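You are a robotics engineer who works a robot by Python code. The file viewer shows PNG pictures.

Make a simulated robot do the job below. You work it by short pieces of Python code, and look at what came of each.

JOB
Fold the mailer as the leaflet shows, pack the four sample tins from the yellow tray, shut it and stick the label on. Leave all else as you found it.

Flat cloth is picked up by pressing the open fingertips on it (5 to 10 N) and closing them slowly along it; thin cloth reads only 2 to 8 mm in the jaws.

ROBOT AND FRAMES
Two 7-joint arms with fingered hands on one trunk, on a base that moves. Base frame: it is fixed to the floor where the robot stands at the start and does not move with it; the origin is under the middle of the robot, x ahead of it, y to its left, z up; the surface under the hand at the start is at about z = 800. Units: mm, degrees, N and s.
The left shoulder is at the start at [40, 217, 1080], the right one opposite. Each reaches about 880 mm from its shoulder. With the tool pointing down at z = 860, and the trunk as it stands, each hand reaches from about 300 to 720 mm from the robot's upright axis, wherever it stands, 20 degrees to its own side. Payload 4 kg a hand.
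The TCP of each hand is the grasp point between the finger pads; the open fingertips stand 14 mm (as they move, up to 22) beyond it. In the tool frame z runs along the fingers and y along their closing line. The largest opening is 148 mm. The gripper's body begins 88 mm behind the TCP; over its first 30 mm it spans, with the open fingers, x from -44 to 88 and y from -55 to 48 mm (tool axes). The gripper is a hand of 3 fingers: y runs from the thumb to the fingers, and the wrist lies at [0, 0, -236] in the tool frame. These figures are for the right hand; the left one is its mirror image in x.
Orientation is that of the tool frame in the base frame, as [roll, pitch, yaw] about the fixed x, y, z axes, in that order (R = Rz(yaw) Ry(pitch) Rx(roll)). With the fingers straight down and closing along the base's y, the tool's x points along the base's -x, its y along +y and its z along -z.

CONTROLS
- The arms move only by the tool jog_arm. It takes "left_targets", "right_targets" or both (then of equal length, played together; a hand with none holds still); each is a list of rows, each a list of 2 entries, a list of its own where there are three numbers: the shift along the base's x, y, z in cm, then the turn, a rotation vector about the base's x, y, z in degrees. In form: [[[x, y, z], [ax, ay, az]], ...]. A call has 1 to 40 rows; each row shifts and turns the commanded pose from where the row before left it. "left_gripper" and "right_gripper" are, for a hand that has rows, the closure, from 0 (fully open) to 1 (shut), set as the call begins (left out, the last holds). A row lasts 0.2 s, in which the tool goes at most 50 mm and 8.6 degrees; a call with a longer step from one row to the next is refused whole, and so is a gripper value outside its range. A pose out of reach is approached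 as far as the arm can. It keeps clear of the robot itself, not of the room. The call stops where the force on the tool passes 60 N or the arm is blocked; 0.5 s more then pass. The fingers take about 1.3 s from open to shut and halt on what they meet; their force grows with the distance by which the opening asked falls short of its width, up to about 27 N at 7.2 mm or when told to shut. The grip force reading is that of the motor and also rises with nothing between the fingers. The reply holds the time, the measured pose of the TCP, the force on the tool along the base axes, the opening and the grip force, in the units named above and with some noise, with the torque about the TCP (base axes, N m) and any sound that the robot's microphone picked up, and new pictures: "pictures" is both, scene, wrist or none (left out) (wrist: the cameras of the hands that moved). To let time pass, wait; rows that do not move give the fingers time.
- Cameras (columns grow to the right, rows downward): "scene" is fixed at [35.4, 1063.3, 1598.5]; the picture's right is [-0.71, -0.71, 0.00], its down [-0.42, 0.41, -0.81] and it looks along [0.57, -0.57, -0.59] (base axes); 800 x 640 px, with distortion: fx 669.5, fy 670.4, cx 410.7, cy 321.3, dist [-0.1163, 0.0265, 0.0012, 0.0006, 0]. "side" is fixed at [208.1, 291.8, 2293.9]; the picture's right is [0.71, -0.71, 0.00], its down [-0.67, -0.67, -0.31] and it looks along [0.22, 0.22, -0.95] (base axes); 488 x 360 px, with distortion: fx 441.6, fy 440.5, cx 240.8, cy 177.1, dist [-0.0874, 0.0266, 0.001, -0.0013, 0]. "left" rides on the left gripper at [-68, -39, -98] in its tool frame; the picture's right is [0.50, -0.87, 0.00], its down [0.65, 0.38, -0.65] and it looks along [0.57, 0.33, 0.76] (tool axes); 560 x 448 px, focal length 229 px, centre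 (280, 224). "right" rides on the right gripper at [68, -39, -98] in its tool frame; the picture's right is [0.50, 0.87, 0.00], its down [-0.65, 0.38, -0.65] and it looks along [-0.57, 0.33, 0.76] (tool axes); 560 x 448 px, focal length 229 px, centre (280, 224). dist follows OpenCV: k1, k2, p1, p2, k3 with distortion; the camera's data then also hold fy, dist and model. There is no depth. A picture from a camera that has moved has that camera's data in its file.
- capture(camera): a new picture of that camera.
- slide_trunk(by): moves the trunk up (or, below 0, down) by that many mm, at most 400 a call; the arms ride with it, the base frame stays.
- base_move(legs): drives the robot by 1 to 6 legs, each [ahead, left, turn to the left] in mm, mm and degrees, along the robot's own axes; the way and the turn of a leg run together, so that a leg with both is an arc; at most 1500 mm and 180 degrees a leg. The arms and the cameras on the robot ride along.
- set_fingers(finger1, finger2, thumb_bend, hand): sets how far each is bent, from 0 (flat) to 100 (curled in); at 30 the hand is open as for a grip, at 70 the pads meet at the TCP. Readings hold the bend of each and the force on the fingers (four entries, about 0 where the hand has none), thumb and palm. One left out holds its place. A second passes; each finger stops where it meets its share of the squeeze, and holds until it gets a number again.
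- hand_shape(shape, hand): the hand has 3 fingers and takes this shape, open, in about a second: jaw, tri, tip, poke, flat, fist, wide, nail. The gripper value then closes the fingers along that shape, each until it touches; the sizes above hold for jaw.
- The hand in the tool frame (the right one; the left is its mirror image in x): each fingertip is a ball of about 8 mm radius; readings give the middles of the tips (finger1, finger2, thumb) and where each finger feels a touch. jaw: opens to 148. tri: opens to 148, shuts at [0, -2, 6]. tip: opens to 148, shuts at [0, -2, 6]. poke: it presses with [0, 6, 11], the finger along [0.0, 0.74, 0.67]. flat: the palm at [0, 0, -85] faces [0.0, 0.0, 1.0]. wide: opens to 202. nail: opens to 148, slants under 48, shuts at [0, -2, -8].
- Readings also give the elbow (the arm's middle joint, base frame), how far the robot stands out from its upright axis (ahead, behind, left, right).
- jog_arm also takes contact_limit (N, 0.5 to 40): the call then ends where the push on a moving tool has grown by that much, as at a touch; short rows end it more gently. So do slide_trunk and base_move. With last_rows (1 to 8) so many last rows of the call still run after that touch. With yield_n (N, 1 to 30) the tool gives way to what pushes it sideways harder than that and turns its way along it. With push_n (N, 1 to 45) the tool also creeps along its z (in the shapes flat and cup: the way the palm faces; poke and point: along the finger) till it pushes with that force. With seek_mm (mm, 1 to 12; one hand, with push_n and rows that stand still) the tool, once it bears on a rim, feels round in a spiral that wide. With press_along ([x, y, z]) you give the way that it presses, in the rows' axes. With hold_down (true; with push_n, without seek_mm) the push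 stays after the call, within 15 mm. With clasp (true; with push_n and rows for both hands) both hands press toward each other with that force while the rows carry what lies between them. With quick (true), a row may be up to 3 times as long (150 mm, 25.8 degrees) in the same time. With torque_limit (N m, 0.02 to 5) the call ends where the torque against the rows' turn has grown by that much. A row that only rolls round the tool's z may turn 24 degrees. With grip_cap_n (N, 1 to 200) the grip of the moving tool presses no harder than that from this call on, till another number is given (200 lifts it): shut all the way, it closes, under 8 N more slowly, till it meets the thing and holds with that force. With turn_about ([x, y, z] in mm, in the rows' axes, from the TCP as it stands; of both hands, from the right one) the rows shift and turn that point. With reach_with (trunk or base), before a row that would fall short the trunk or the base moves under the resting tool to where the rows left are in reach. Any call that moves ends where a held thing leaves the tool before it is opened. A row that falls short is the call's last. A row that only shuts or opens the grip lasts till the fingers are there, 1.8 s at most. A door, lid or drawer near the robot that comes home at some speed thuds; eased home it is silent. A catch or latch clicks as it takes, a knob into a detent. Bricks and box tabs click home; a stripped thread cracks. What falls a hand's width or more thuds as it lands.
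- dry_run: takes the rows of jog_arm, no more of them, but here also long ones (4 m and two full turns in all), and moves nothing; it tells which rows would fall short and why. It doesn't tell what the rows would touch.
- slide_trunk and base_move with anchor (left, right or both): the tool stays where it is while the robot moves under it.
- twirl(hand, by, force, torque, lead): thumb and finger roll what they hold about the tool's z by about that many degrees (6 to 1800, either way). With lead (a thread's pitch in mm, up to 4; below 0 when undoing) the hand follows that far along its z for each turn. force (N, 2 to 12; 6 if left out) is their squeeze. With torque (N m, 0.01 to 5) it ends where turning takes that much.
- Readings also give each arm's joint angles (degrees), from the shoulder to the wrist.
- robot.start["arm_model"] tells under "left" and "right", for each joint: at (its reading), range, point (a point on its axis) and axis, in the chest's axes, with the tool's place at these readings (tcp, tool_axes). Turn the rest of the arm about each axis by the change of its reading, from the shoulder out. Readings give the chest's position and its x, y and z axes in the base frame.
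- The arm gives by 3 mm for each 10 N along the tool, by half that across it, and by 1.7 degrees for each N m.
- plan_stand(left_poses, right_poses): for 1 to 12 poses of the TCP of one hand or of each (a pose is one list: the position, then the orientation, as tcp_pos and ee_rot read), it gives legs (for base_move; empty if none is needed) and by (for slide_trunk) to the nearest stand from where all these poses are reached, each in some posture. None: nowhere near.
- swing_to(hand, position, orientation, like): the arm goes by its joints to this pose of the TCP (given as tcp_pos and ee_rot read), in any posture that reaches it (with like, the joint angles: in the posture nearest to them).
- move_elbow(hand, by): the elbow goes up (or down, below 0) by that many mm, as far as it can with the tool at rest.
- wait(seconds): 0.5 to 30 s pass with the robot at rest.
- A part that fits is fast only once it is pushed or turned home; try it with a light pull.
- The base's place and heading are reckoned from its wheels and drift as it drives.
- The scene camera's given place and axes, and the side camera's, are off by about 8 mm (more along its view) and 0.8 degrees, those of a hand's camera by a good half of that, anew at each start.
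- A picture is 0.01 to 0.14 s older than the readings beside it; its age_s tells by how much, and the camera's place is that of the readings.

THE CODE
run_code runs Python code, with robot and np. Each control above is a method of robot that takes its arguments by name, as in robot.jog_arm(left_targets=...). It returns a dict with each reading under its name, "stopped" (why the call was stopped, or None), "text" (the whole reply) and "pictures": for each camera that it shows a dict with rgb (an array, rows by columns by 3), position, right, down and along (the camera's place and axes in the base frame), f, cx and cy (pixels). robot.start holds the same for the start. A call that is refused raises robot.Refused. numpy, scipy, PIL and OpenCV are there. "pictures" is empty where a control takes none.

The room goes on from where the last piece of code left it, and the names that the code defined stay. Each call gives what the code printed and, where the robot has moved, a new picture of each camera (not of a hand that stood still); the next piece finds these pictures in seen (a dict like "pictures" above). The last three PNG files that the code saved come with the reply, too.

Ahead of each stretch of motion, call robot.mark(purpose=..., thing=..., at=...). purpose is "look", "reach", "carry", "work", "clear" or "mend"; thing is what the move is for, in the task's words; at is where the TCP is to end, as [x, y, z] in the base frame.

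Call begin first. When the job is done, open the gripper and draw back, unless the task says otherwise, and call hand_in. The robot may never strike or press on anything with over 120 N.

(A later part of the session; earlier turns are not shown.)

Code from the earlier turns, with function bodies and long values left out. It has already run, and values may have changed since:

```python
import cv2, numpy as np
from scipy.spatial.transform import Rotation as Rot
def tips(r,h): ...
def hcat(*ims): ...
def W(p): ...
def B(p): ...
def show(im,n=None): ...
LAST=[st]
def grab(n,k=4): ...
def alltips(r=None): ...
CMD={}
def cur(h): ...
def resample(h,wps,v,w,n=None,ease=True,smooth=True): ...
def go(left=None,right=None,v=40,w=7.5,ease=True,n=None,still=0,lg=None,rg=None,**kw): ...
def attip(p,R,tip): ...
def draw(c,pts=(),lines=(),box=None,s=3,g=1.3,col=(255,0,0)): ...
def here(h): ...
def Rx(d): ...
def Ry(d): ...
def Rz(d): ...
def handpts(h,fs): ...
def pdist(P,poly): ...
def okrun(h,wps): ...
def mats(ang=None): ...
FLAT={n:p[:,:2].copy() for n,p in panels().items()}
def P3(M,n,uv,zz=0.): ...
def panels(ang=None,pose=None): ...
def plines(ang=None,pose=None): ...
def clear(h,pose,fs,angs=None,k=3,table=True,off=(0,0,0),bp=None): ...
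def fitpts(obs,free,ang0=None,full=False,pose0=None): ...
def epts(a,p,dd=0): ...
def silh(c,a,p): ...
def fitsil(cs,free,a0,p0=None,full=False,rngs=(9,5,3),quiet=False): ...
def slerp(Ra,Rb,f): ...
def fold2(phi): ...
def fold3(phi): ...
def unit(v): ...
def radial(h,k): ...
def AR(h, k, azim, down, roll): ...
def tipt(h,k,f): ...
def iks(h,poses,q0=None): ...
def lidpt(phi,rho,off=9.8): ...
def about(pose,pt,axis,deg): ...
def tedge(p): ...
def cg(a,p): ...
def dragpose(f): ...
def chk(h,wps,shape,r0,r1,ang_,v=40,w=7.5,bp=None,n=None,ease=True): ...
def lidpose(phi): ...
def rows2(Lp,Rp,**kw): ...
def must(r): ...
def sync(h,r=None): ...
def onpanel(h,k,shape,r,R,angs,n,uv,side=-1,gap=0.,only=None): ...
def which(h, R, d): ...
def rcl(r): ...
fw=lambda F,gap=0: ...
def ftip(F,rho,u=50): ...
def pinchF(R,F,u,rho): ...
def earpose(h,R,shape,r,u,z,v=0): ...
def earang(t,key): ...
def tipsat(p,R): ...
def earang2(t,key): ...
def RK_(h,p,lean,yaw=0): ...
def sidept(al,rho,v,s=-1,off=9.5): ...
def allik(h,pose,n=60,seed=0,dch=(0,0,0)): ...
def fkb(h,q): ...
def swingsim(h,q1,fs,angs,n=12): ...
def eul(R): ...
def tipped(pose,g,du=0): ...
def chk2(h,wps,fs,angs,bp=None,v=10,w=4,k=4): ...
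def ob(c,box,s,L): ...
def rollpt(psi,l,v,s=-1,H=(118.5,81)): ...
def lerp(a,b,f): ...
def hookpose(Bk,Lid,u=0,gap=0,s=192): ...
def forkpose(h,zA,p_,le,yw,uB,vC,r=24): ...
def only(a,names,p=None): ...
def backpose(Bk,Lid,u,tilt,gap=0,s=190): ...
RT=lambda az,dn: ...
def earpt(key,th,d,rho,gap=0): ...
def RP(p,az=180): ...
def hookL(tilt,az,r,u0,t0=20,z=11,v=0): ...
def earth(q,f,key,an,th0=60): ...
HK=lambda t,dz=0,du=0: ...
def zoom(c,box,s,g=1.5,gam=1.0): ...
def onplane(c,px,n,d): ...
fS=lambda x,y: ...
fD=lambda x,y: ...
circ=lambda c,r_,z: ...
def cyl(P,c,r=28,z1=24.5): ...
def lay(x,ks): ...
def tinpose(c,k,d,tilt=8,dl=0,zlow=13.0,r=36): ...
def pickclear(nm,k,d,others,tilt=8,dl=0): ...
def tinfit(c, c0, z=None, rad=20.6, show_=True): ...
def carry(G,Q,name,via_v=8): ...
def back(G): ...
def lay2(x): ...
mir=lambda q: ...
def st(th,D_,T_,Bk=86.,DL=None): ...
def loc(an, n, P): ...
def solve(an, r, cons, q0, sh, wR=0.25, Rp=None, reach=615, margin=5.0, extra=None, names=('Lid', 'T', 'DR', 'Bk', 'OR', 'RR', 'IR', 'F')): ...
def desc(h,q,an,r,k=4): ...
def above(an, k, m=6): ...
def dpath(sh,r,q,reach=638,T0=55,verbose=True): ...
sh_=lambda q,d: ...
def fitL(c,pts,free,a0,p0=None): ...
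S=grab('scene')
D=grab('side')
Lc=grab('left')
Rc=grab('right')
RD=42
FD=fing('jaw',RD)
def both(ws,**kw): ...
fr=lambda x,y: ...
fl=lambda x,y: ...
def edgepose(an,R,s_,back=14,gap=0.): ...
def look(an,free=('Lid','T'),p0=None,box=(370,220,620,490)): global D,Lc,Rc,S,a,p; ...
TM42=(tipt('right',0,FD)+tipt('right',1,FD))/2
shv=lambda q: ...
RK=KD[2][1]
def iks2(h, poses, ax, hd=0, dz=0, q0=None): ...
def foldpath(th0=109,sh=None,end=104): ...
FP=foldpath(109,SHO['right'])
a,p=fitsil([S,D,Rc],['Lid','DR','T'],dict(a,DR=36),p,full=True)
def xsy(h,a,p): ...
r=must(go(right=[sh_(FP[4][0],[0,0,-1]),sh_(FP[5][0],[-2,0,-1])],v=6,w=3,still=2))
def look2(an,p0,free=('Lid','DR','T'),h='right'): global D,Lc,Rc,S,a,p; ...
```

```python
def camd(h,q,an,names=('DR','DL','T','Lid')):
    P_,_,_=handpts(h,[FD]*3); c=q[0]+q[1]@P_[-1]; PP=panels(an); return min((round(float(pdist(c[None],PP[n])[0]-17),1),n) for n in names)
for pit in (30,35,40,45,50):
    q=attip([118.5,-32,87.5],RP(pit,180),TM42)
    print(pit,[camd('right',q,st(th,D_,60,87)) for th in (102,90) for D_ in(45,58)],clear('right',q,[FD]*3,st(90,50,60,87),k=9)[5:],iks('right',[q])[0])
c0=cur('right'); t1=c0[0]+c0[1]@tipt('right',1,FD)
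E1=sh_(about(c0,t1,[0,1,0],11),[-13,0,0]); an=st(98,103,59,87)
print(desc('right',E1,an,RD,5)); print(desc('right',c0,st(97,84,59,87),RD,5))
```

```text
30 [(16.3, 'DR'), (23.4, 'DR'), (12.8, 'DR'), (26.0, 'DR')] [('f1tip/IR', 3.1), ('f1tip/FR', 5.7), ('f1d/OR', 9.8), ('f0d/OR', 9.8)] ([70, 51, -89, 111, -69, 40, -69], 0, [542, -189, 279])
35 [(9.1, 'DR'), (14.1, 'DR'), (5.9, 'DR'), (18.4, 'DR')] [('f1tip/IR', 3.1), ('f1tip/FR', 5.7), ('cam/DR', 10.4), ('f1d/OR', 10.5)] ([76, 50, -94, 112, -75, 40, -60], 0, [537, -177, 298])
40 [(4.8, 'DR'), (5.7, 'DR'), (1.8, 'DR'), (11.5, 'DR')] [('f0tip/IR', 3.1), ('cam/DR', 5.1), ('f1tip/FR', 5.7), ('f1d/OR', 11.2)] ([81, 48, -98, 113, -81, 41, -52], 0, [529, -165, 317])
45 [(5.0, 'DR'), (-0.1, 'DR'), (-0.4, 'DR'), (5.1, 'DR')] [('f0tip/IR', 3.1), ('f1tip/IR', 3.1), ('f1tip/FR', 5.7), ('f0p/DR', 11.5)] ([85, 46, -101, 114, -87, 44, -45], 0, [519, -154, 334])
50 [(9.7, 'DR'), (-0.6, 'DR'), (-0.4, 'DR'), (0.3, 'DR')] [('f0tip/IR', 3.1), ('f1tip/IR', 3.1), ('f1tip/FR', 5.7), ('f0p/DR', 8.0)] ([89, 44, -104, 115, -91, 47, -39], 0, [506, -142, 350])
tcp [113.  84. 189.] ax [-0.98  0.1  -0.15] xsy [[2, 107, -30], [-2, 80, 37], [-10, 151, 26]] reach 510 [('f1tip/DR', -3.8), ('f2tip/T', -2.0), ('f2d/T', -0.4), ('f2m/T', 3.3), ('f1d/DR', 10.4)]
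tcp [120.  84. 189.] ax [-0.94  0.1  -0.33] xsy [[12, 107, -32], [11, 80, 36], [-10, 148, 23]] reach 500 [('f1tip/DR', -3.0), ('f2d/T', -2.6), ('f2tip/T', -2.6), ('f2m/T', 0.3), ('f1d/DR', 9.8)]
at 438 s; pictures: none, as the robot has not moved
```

```python
HLR=attip([119,-33,87.5],RP(34,180),TM42)
w2=[sh_(E1,[18,0,3]),sh_(E1,[46,6,6]),(E1[0]+[80,-6,-4],slerp(E1[1],HLR[1],.25)),(np.array([178,-20,140.]),slerp(E1[1],HLR[1],.75)),sh_(HLR,[8,0,18]),sh_(HLR,[0,0,9])]
r=must(go(right=[E1],v=5,w=4,still=1)); print(r['left_finger forces'])
Rc=grab('right'); S=grab('scene'); D=grab('side'); aE,pE=fitsil([S,D,Rc],['Lid','DR'],st(98,101,59,87,DL=.5),p,full=True); xsy('right',aE,pE)
out=[]
for i,q in enumerate(resample('right',w2,10,4,ease=False)):
    if q[0][0]>150: c=clear('right',q,[FD]*3,st(100,50,60,87),k=1)[0]; out.append((c[1],i,c[0]))
print(sorted(out)[:6]); print(okrun('right',w2))
show(draw(Rc,alltips(),only(aE,['Lid','T','DR','RR','F'],pE),None,1.5,1.3),'a1.png')
```

```text
t 440.1 stopped None []
  right tcp [115.2  84.  188.9] F [ 2.89  1.18 -0.4 ]  w 67.5 jaw ff [0.0, 2.6, 0.0, 0.0, 0.0, 0.1] 
     tips [[115.7, 124.0, 176.9], [109.5, 55.0, 159.2], [102.9, 74.8, 228.5]] q [60, 44, -67, 88, -47, 52, -108] el [ 504. -176.  236.] touch [(1, [101.3, 53.4, 160.3], [-8.1, -1.6, 1.0])]
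[10.1, 9.0, 0.0, 0.0, 0.0, 0.1]
n [182, 281, 141] med 0.79 pose [-1.3  0.2  4.   1.9 -1.7 -0. ] {'F': 83.0, 'Bk': 87.0, 'DR': 100.0, 'Lid': -6.5, 'DL': 0.5, 'FL': 90.0, 'BL': 90.0, 'OL': 90.0, 'RL': 90.0, 'IL': 90.0, 'BRr': 90.0, 'FR': 90.0, 'OR': 90.0, 'RR': 90.0, 'IR': 90.0, 'T': 59.0}
right xsy [[11.3, 96.8, -33.4], [4.6, 70.5, 32.4], [0.1, 141.5, 22.0]] A on flap w,s,n 31.1 70.5 -10.2
[(-5.6, 3, 'f1tip/DR'), (2.2, 4, 'f1tip/DR'), (7.8, 5, 'f1tip/DR'), (12.0, 11, 'f2tip/DR'), (13.7, 10, 'f2tip/DR'), (14.3, 12, 'f2tip/DR')]
OK
at 440 s; pictures: scene, right, side, a1.png
```

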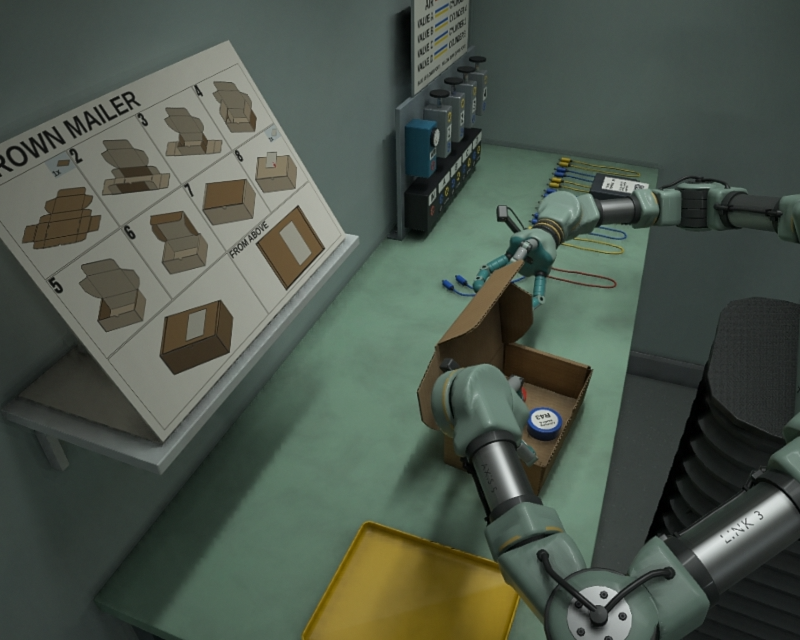

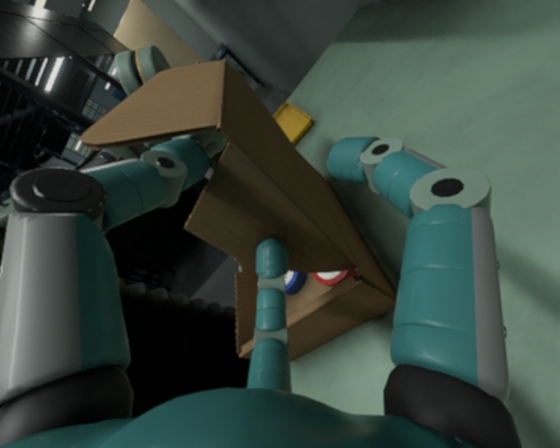

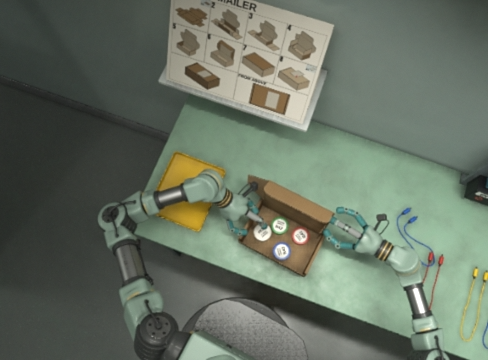

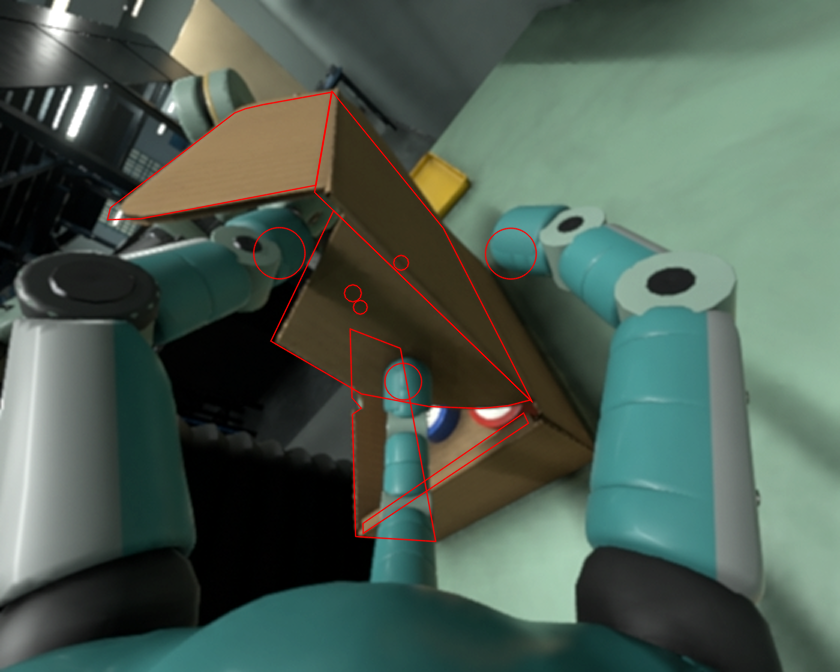

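```python
robot.mark(purpose='reach',thing='mailer, top of right side wall (to hold it)',at=W(HLR[0]).round().tolist())
r=must(go(right=w2,v=20,w=6,still=1)); print(r['left_finger forces'])
look2(st(100,50,60,87,DL=.5),[0,0,0,0,0,0])
```

```text
t 444.7 stopped None []
  right tcp [112.8 -31.8 117.6] F [-0.03 -0.1  -0.4 ]  w 68.5 jaw ff [0.1, 0.1, 0.1, 0.0, 0.0, 0.1] 
     tips [[119.8, 4.1, 97.3], [119.4, -69.2, 95.9], [85.1, -31.8, 149.7]] q [73, 52, -89, 113, -76, 43, -60] el [ 539. -183.  287.] touch None
[10.0, 10.9, 0.0, 0.0, 0.0, 0.0]
n [199, 239, 77] med 0.5 pose [-1.4  0.4 -0.8  1.1 -0.2 -0.3] {'F': 83.0, 'Bk': 87.0, 'DR': 53.8, 'Lid': -5.9, 'DL': 0.5, 'FL': 90.0, 'BL': 90.0, 'OL': 90.0, 'RL': 90.0, 'IL': 90.0, 'BRr': 90.0, 'FR': 90.0, 'OR': 90.0, 'RR': 90.0, 'IR': 90.0, 'T': 58.7}
right xsy [[10.9, 11.0, 76.3], [10.9, -0.2, 148.4], [-23.3, 57.9, 118.9]] A on flap w,s,n 126.1 -0.2 78.9
theta 98.9
at 445 s; pictures: scene, right, side, a1.png, a2.png
```

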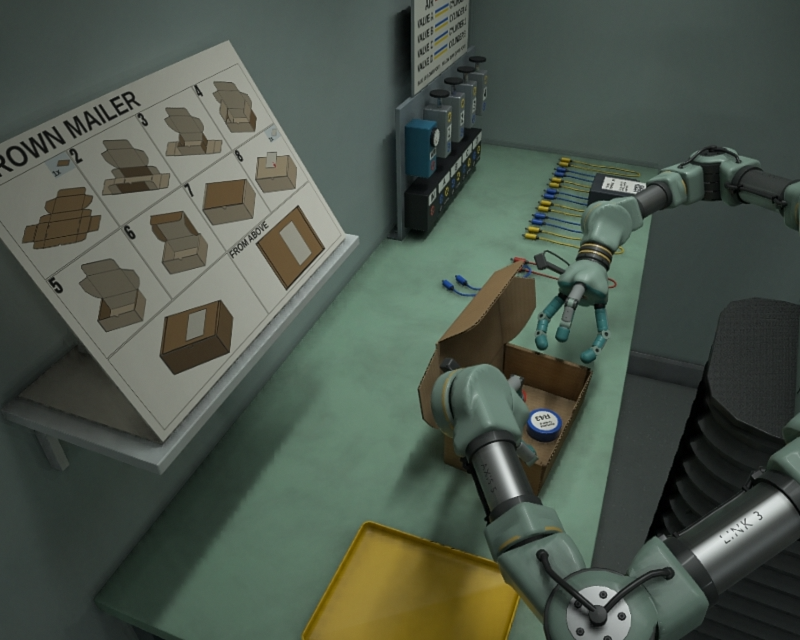

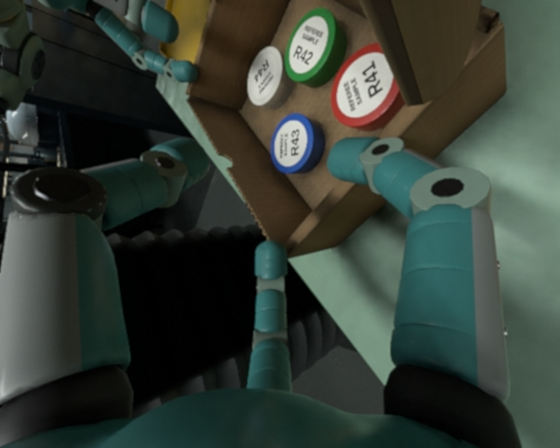

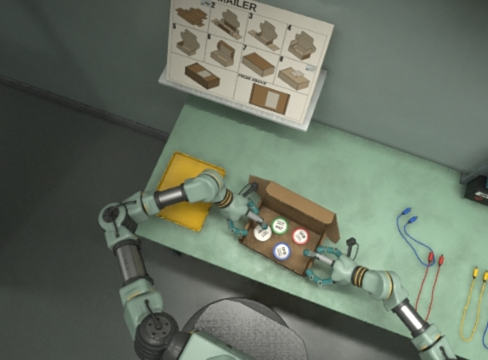

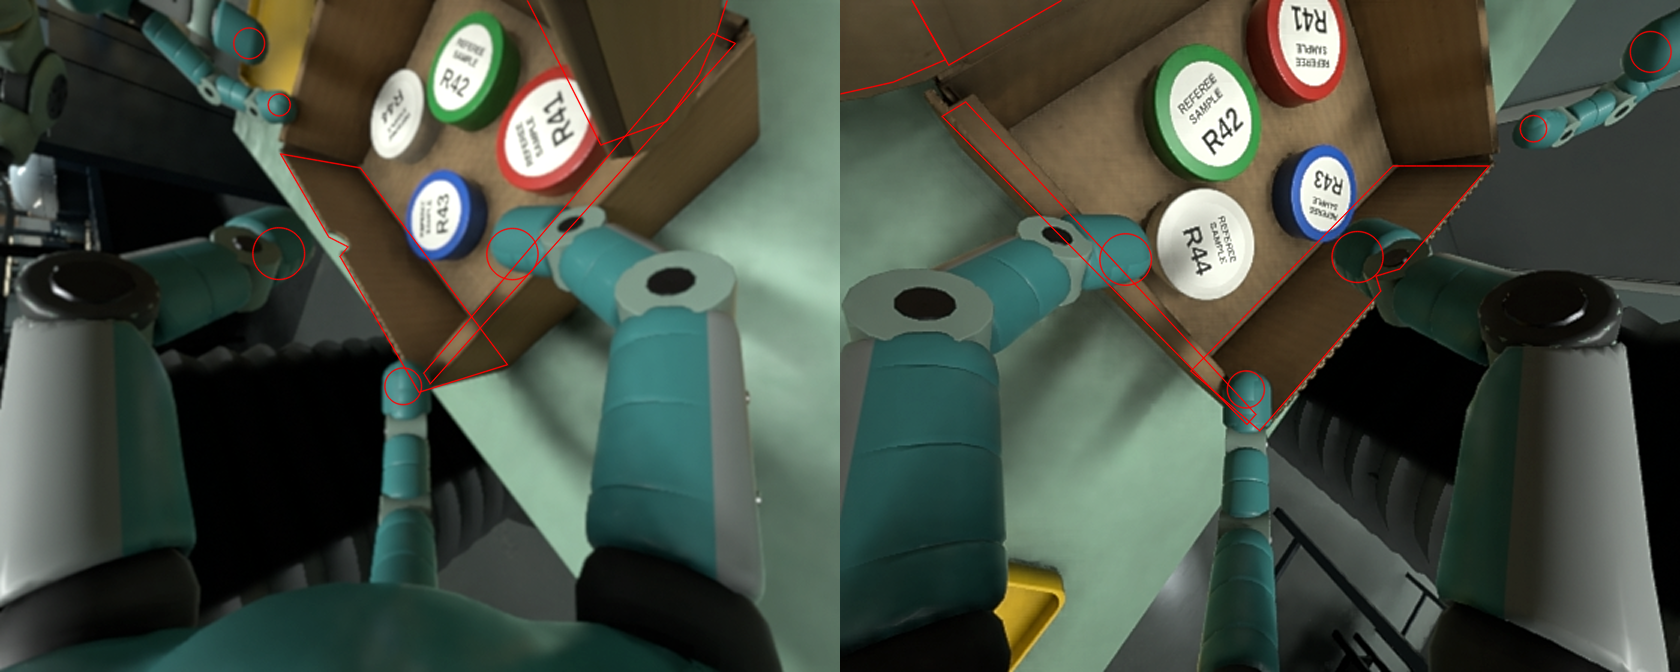

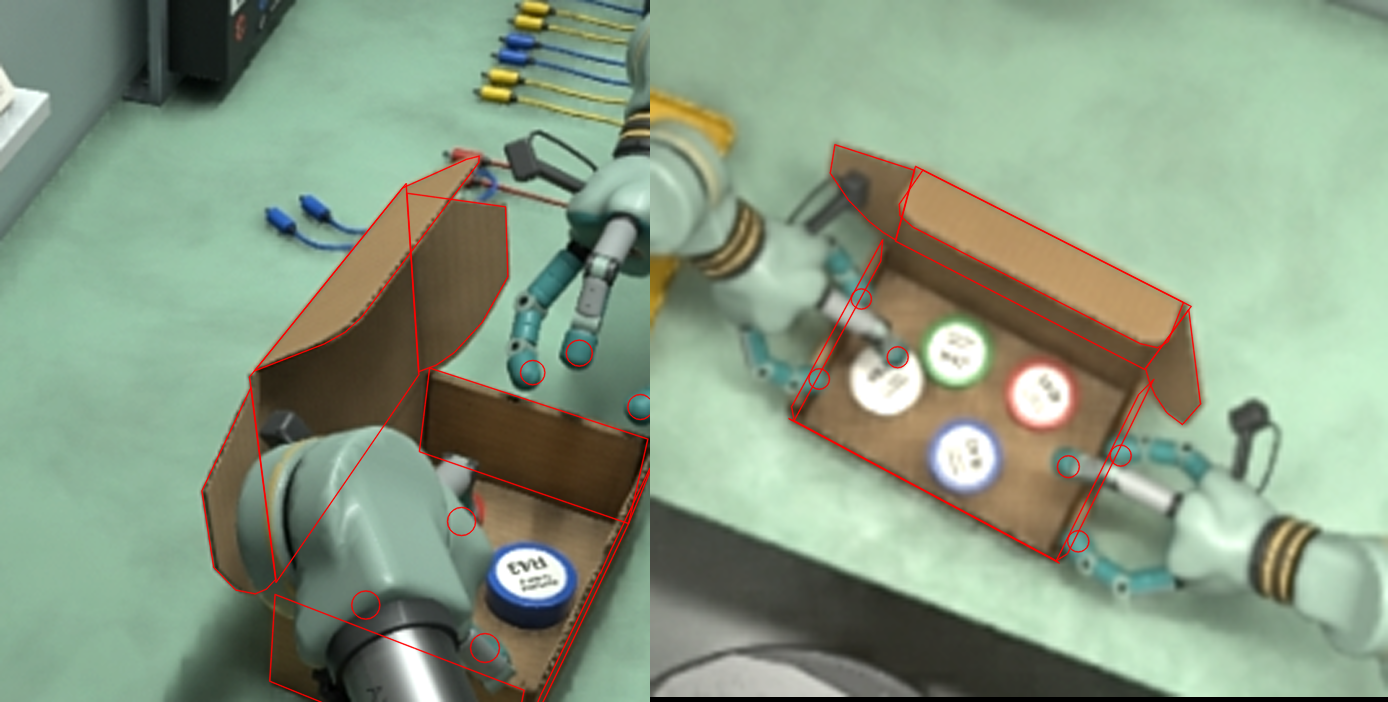

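```python
a,p=fitsil([S,D],['Lid','DR','DL'],dict(a,T=60),[0,0,0,0,0,0]); A=dict(a)
HLR=attip([117,-29,87.5],RP(34,179.6),TM42)
robot.mark(purpose='work',thing='mailer (hold it down by its right wall)',at=W(HLR[0]).round().tolist())
r=must(go(right=[sh_(HLR,[0,0,-1.5])],v=7,w=4))
r=must(go(right=here('right'),n=6,push_n=20,press_along=[0,0,-1],hold_down=True)); print(r.get('left_still pressing with'),r.get('right_still pressing with'),r['left_finger forces'])
th0=180-A['Bk']-A['Lid']; print(th0, P3(mats(A),'DL',(-165,150.5+76),-10))
TL=[(166,108,149),(165,88,151),(160,69,153),(151,55,154),(138,45,154),(123,41,154),(108,44,153)]
ST=[(100,0.5),(94,8),(90,25),(89,42),(91,62),(94,82),(97,101)]
RL_=[RK,RK,RK,RK,Ry(3)@RK,Ry(7)@Rx(-6)@RK,Ry(13)@Rx(-10)@RK]
FL=[attip(t,R_,tipt('right',1,FD)) for t,R_ in zip(TL,RL_)]
for q,(th,d) in zip(FL,ST): print(th,d,desc('left',mir(q),st(th,52,60,87,DL=d),RD,4))
```

```text
n [174, 238] med 0.3 pose [-1.4 -0.9  0.   0.   0.  -0.3] {'F': 83.0, 'Bk': 87.0, 'DR': 53.9, 'Lid': -4.9, 'DL': 2.4, 'FL': 90.0, 'BL': 90.0, 'OL': 90.0, 'RL': 90.0, 'IL': 90.0, 'BRr': 90.0, 'FR': 90.0, 'OR': 90.0, 'RR': 90.0, 'IR': 90.0, 'T': 60.0}
t 445.7 stopped None []
  right tcp [110.3 -28.  106.3] F [-0.42  0.34  0.  ]  w 68.5 jaw ff [0.0, 0.0, 0.0, 0.1, 0.0, 0.0] 
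     tips [[117.6, 7.9, 86.2], [116.8, -65.4, 84.5], [82.4, -28.1, 138.2]] q [72, 51, -89, 113, -78, 42, -60] el [ 539. -181.  284.] touch None
t 447.6 stopped None []
  right tcp [112.9 -27.  100. ] F [ 3.35 -1.11 13.48] mean w 65.8 jaw ff [9.5, 12.6, 0.0, 0.0, 0.0, 0.0] 
     tips [[117.3, 9.0, 85.6], [117.8, -63.8, 84.4], [84.9, -27.1, 131.9]] q [71, 51, -89, 111, -77, 42, -62] el [ 538. -184.  282.] touch [(0, [114.7, 10.1, 76.5], [-2.6, 1.1, -9.1]), (1, [114.0, -65.6, 76.8], [-3.7, -1.8, -7.6])]
20 20 [9.4, 10.8, 0.0, 0.1, 0.1, 0.0]
97.942223677903 [[-166.2    98.48  149.35]]
100 0.5 tcp [-159.  123.  188.] ax [ 0.9   0.19 -0.39] xsy [[48, 131, -62], [55, 78, -14], [25, 140, 6]] reach 556 [('f2tip/DL', 0.5), ('f1d/DL', 1.6), ('f1tip/DL', 2.6), ('f1m/DL', 3.6)]
94 8 tcp [-158.  103.  190.] ax [ 0.9   0.19 -0.39] xsy [[47, 125, -55], [54, 76, -2], [24, 140, 11]] reach 537 [('f1d/DL', -1.8), ('f1tip/DL', -1.5), ('f1m/DL', 1.7), ('f2tip/DL', 2.2)]
90 25 tcp [-153.   84.  192.] ax [ 0.9   0.19 -0.39] xsy [[42, 123, -45], [49, 78, 11], [19, 143, 20]] reach 517 [('f1tip/DL', 0.7), ('f1d/DL', 2.1), ('f1m/DL', 3.9), ('f2tip/DL', 5.9)]
89 42 tcp [-144.   70.  193.] ax [ 0.9   0.19 -0.39] xsy [[33, 123, -33], [40, 79, 24], [10, 144, 32]] reach 501 [('f1tip/DL', -0.7), ('f1d/DL', 4.9), ('f1m/DL', 7.0), ('f2tip/DL', 12.4)]
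91 62 tcp [-133.   60.  193.] ax [ 0.92  0.19 -0.35] xsy [[22, 124, -19], [27, 78, 36], [0, 145, 47]] reach 491 [('f1tip/DL', -3.0), ('f1d/DL', 6.9), ('f1m/DL', 10.9), ('f2tip/T', 15.6)]
94 82 tcp [-120.   60.  192.] ax [ 0.94  0.15 -0.3 ] xsy [[10, 119, -13], [12, 76, 45], [-10, 144, 52]] reach 500 [('f1tip/DL', -3.9), ('f0tip/Lid', 6.5), ('f0tip/DL', 6.5), ('f1d/DL', 9.1)]
97 101 tcp [-109.   65.  190.] ax [ 0.97  0.12 -0.21] xsy [[-2, 115, -13], [-3, 73, 45], [-18, 143, 52]] reach 515 [('f1tip/DL', -3.8), ('f0tip/Lid', 3.3), ('f0tip/DL', 3.5), ('f1d/DL', 10.4)]
at 448 s; pictures: scene, right, side
```

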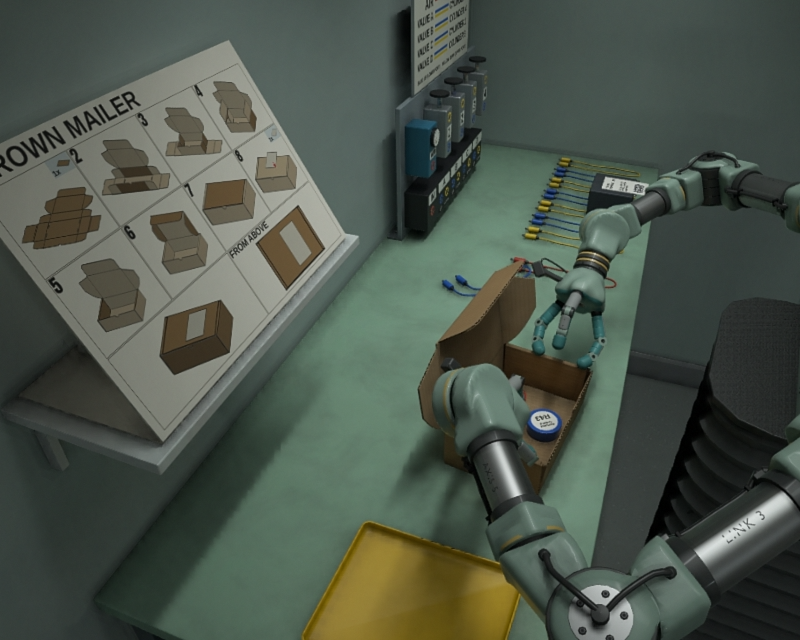

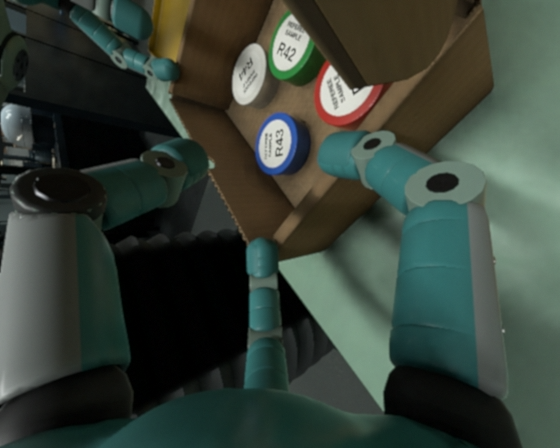

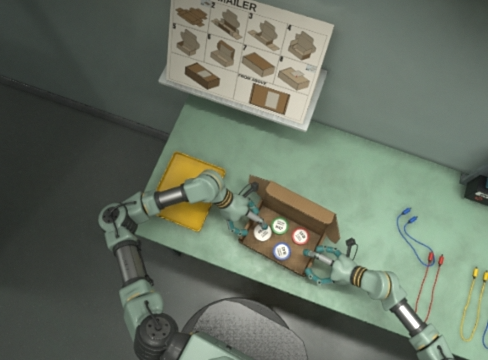

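```python
TL=[(166,108,153),(165,88,154),(160,69,155),(151,55,155),(138,45,155),(123,41,155),(109,44,155)]
RL_=[Rz(5)@RK,Rz(5)@RK,Rz(3)@RK,RK,Ry(3)@Rx(-5)@RK,Ry(8)@Rx(-13)@RK,Ry(14)@Rx(-18)@RK]
FL=[sh_(attip(t,R_,tipt('right',1,FD)),[1.4,0,0]) for t,R_ in zip(TL,RL_)]; FLm=[mir(q) for q in FL]
for q,(th,d) in zip(FLm,ST): print(th,d,desc('left',q,st(th,52,60,87,DL=d),RD,4))
sync('left'); c0=cur('left'); print(c0[0])
Rs=FLm[0][1]
wl=[(c0[0]+[-2,0,24],c0[1]),(c0[0]+[-60,8,46],slerp(c0[1],Rs,.15)),(np.array([-222,50,180.]),slerp(c0[1],Rs,.6)),(np.array([-222,112,192.]),slerp(c0[1],Rs,.95)),(FLm[0][0]+[-24,12,2],Rs),sh_(FLm[0],[-2,3,0])]
chk2('left',wl,[FD]*3,A,k=8)
out=[camd('left',q,A) for q in resample('left',wl,10,4,ease=False)]; print(min(out))
print(okrun('left',wl+FLm))
for x in iks('left',wl+FLm): print(x)
```

```text
100 0.5 tcp [-159.  122.  192.] ax [ 0.91  0.11 -0.39] xsy [[44, 135, -61], [57, 81, -14], [27, 143, 9]] reach 573 [('f1tip/DL', 2.5), ('f1d/DL', 2.9), ('f2tip/DL', 5.7), ('f1m/DL', 5.9)]
94 8 tcp [-158.  102.  193.] ax [ 0.91  0.11 -0.39] xsy [[43, 128, -54], [56, 79, -2], [26, 143, 14]] reach 554 [('f1tip/DL', -0.9), ('f1d/DL', 0.1), ('f1m/DL', 4.1), ('f2tip/DL', 6.5)]
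90 25 tcp [-153.   83.  194.] ax [ 0.91  0.14 -0.39] xsy [[40, 125, -45], [51, 80, 11], [21, 145, 22]] reach 528 [('f1tip/DL', 1.3), ('f1d/DL', 3.5), ('f1m/DL', 6.0), ('f2tip/DL', 8.4)]
89 42 tcp [-145.   70.  194.] ax [ 0.9   0.19 -0.39] xsy [[34, 124, -33], [42, 80, 24], [11, 145, 32]] reach 501 [('f1tip/DL', 0.2), ('f1d/DL', 5.9), ('f1m/DL', 8.1), ('f2tip/DL', 12.5)]
91 62 tcp [-134.   63.  193.] ax [ 0.92  0.16 -0.36] xsy [[23, 120, -23], [29, 79, 37], [2, 146, 41]] reach 502 [('f1tip/DL', -1.8), ('f1d/DL', 8.2), ('f1m/DL', 12.2), ('f2tip/T', 12.3)]
94 82 tcp [-122.   64.  191.] ax [ 0.95  0.1  -0.3 ] xsy [[11, 113, -18], [14, 77, 45], [-7, 146, 44]] reach 517 [('f1tip/DL', -2.5), ('f2d/T', 9.3), ('f2m/T', 9.5), ('f2tip/T', 10.0)]
97 101 tcp [-111.   70.  189.] ax [ 0.98  0.06 -0.2 ] xsy [[-1, 109, -18], [0, 75, 46], [-14, 146, 43]] reach 534 [('f1tip/DL', -1.4), ('f2m/T', 6.6), ('f2d/T', 7.6), ('f0tip/Lid', 8.3)]
[-101.33  -14.52   97.31]
left 31 tightest [(3.4, 0, 'f1tip/RL'), (4.0, 30, 'f2tip/DL'), (8.7, 29, 'f2tip/DL'), (13.4, 1, 'f1tip/RL'), (14.0, 28, 'f2tip/DL'), (16.4, 27, 'f2tip/DL'), (17.5, 26, 'f2tip/DL'), (19.2, 2, 'f1tip/OL')]
(22.0, 'T')
OK
([59, 54, -58, 108, 127, -84, 159], 0, [-436, -225, 257])
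([57, 60, -53, 103, 135, -86, 144], 0, [-461, -256, 269])
([55, 58, -44, 82, 150, -96, 114], 0, [-454, -248, 262])
([60, 46, -40, 58, 157, -107, 96], 0, [-406, -191, 253])
([62, 41, -40, 56, 154, -105, 94], 0, [-381, -169, 250])
([59, 41, -40, 63, 151, -99, 96], 0, [-385, -177, 239])
([59, 42, -40, 64, 151, -98, 96], 0, [-387, -179, 238])
([56, 45, -39, 72, 150, -95, 97], 0, [-402, -197, 232])
([52, 48, -37, 80, 147, -89, 99], 0, [-417, -219, 225])
([48, 51, -36, 88, 143, -81, 101], 0, [-429, -237, 220])
([48, 50, -37, 88, 145, -81, 104], 0, [-426, -236, 217])
([49, 48, -39, 84, 151, -83, 108], 0, [-415, -225, 212])
([48, 45, -39, 78, 157, -86, 108], 0, [-400, -215, 201])
at 448 s; pictures: scene, side
```

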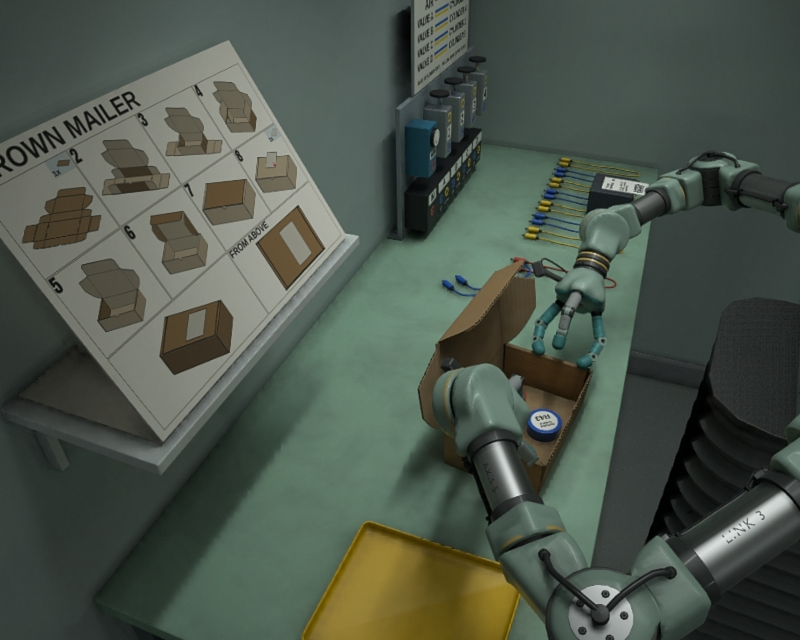

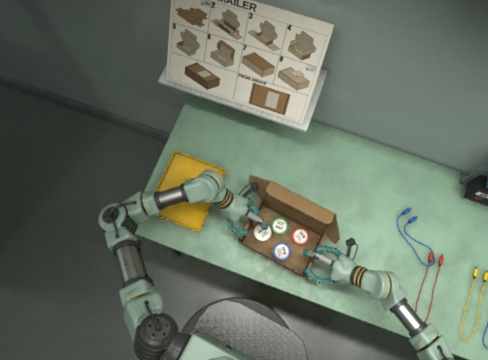

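```python
CMD['left']=(CMD['left'][0]+[0,0,-5],CMD['left'][1])
robot.mark(purpose='reach',thing='left dust flap',at=W(FLm[0][0]).round().tolist())
r=must(go(left=wl[:5],v=34,w=7,still=1)); print(cur('left')[0]); sync('left'); print(r['right_finger forces'])
r=must(go(left=wl[5:],v=12,w=5,still=1))
look2(A,[-1.4,-.5,0,0,0,0],free=('Lid','DL','T'),h='left')
```

```text
t 451.0 stopped None []
  left tcp [-186.3  135.1  193.3] F [ 0.01 -0.63 -0.9 ]  w 67.8 wide ff [0.1, 0.1, 0.1, 0.0, 0.0, 0.0] 
     tips [[-181.7, 177.0, 199.0], [-195.3, 121.0, 153.0], [-164.3, 109.8, 219.5]] q [62, 42, -42, 58, 154, -103, 95] el [-389. -170.  249.] touch None
[-182.75  133.94  194.13]
[8.5, 10.0, 0.1, 0.0, 0.1, 0.1]
t 452.9 stopped None []
  left tcp [-160.6  126.3  190.9] F [-0.95  0.3  -0.2 ]  w 67.8 wide ff [0.1, 0.0, 0.1, 0.0, 0.1, 0.0] 
     tips [[-156.0, 168.2, 197.1], [-169.5, 112.7, 150.4], [-138.8, 100.7, 216.9]] q [59, 43, -41, 66, 150, -97, 96] el [-394. -180.  240.] touch None
n [192, 264, 68] med 0.38 pose [-1.8 -0.9  0.9 -0.2 -0.  -0.3] {'F': 83.0, 'Bk': 87.0, 'DR': 53.9, 'Lid': -4.4, 'DL': 2.9, 'FL': 90.0, 'BL': 90.0, 'OL': 90.0, 'RL': 90.0, 'IL': 90.0, 'BRr': 90.0, 'FR': 90.0, 'OR': 90.0, 'RR': 90.0, 'IR': 90.0, 'T': 54.4}
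left xsy [[44.2, 131.7, -70.4], [57.3, 78.4, -21.8], [26.7, 142.3, -1.3]] A on flap w,s,n 56.2 78.4 -24.6
theta 97.4
at 453 s; pictures: scene, right, left, side, a1.png, a2.png
```

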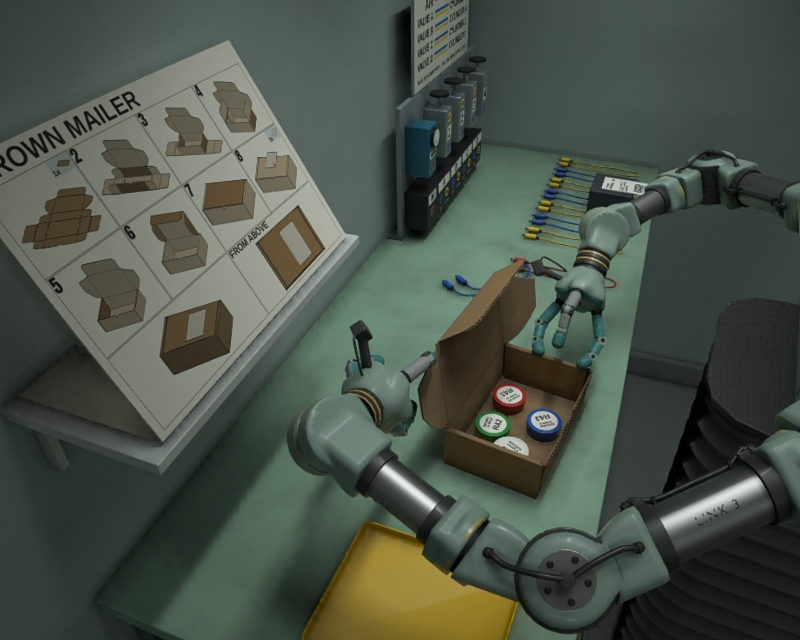

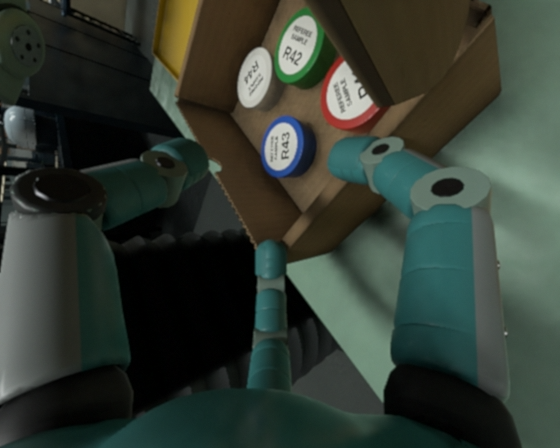

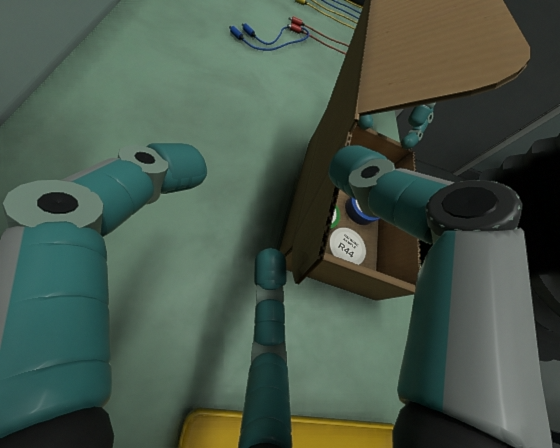

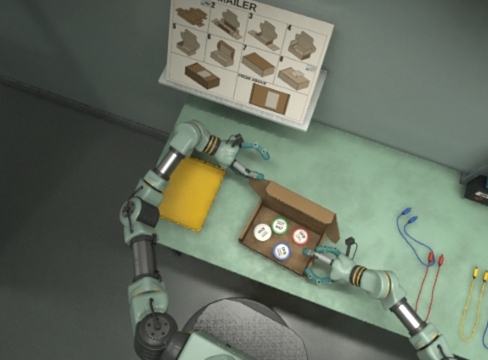

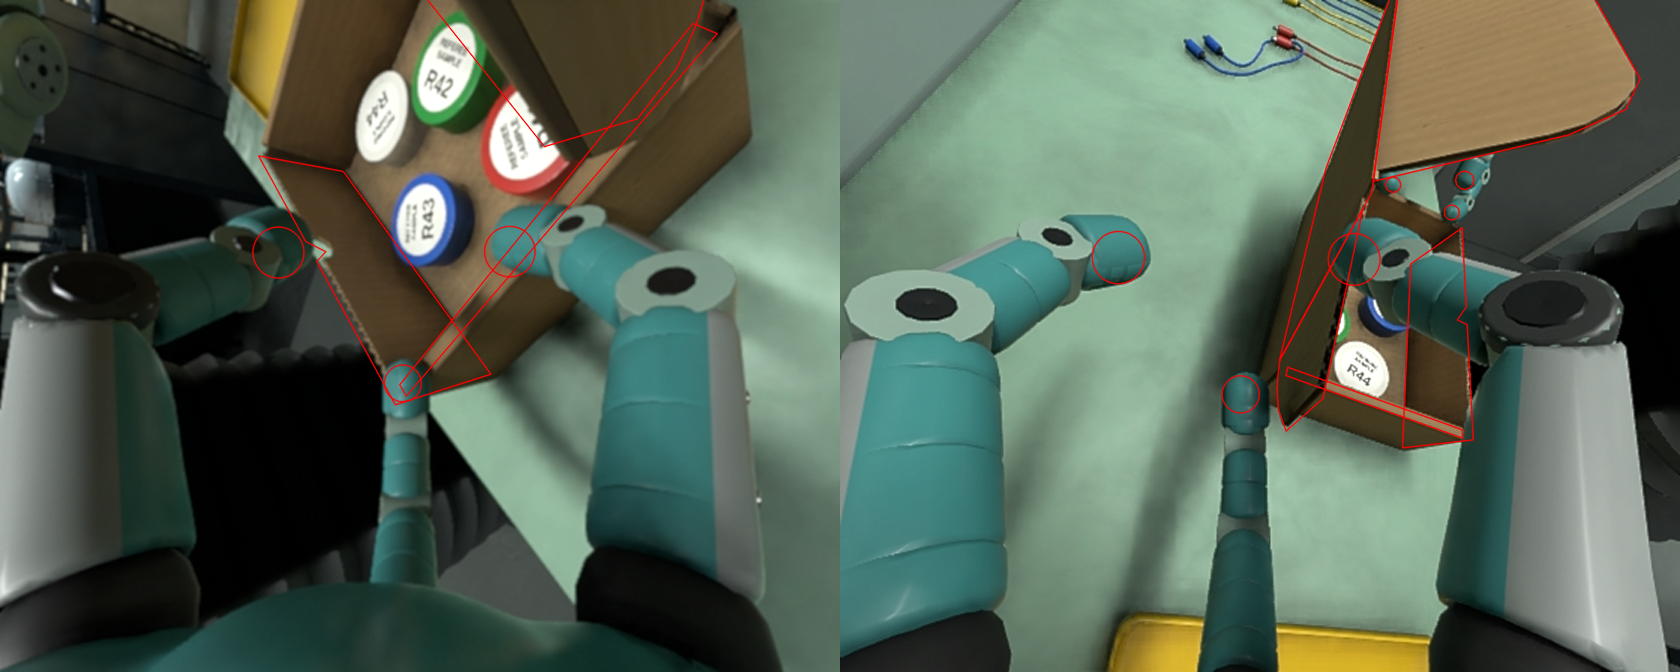

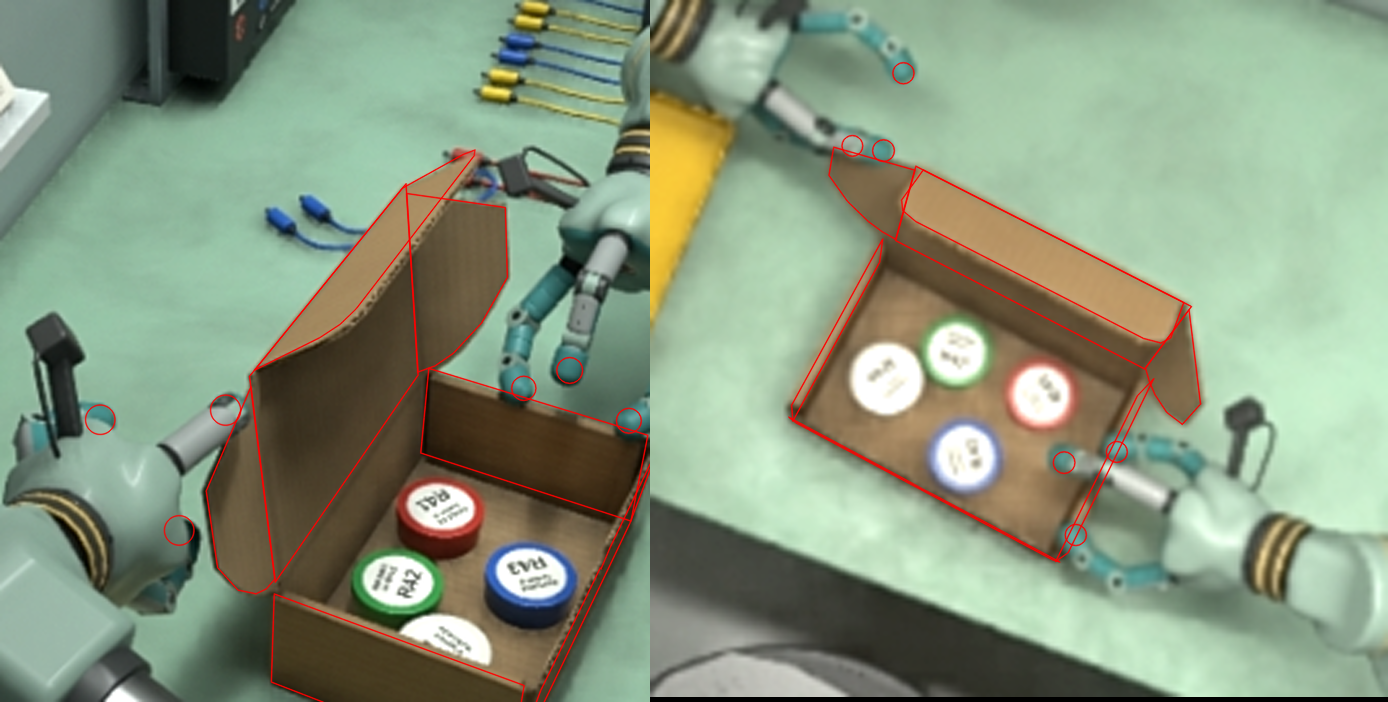

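```python
robot.mark(purpose='work',thing='left dust flap (fold)',at=W(FLm[-1][0]).round().tolist())
r=must(go(left=[sh_(q,[1,0,1]) for q in FLm[1:5]],v=8,w=4,still=2)); print(r['right_finger forces'],B(tips(r,'right')).round(1))
look2(st(89,53,57,87,DL=55),[-1,-.5,2,0,1.2,0],free=('Lid','DL','T','DR'),h='left')
```

```text
t 456.2 stopped None []
  left tcp [-135.6   63.5  196. ] F [-5.35  1.82  1.4 ] mean w 67.4 wide ff [0.0, 3.7, 0.0, 0.1, 3.0, 0.0] 
     tips [[-134.6, 105.9, 198.7], [-139.9, 46.0, 160.1], [-113.2, 42.0, 225.0]] q [48, 51, -36, 90, 144, -80, 106] el [-434. -237.  217.] touch [(1, [-137.3, 39.8, 154.5], [2.6, -6.2, -5.6]), (2, [-106.6, 41.5, 223.2], [6.5, -0.5, -1.9])]
[8.5, 11.7, 0.0, 0.0, 0.0, 0.1] [[117.1   8.1  85.1]
 [116.9 -63.8  85. ]
 [ 81.9 -28.1 137.6]]
n [123, 171, 98] med 0.65 pose [-2.2 -1.7  1.8  1.2  0.6  0.6] {'F': 83.0, 'Bk': 87.0, 'DR': 48.4, 'Lid': 3.0, 'DL': 87.4, 'FL': 90.0, 'BL': 90.0, 'OL': 90.0, 'RL': 90.0, 'IL': 90.0, 'BRr': 90.0, 'FR': 90.0, 'OR': 90.0, 'RR': 90.0, 'IR': 90.0, 'T': 53.8}
left xsy [[22.6, 118.0, -32.5], [28.1, 80.6, 27.9], [2.2, 145.6, 30.9]] A on flap w,s,n 29.1 80.6 -26.8
theta 90.0
at 456 s; pictures: scene, left, side, a1.png, a2.png
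```

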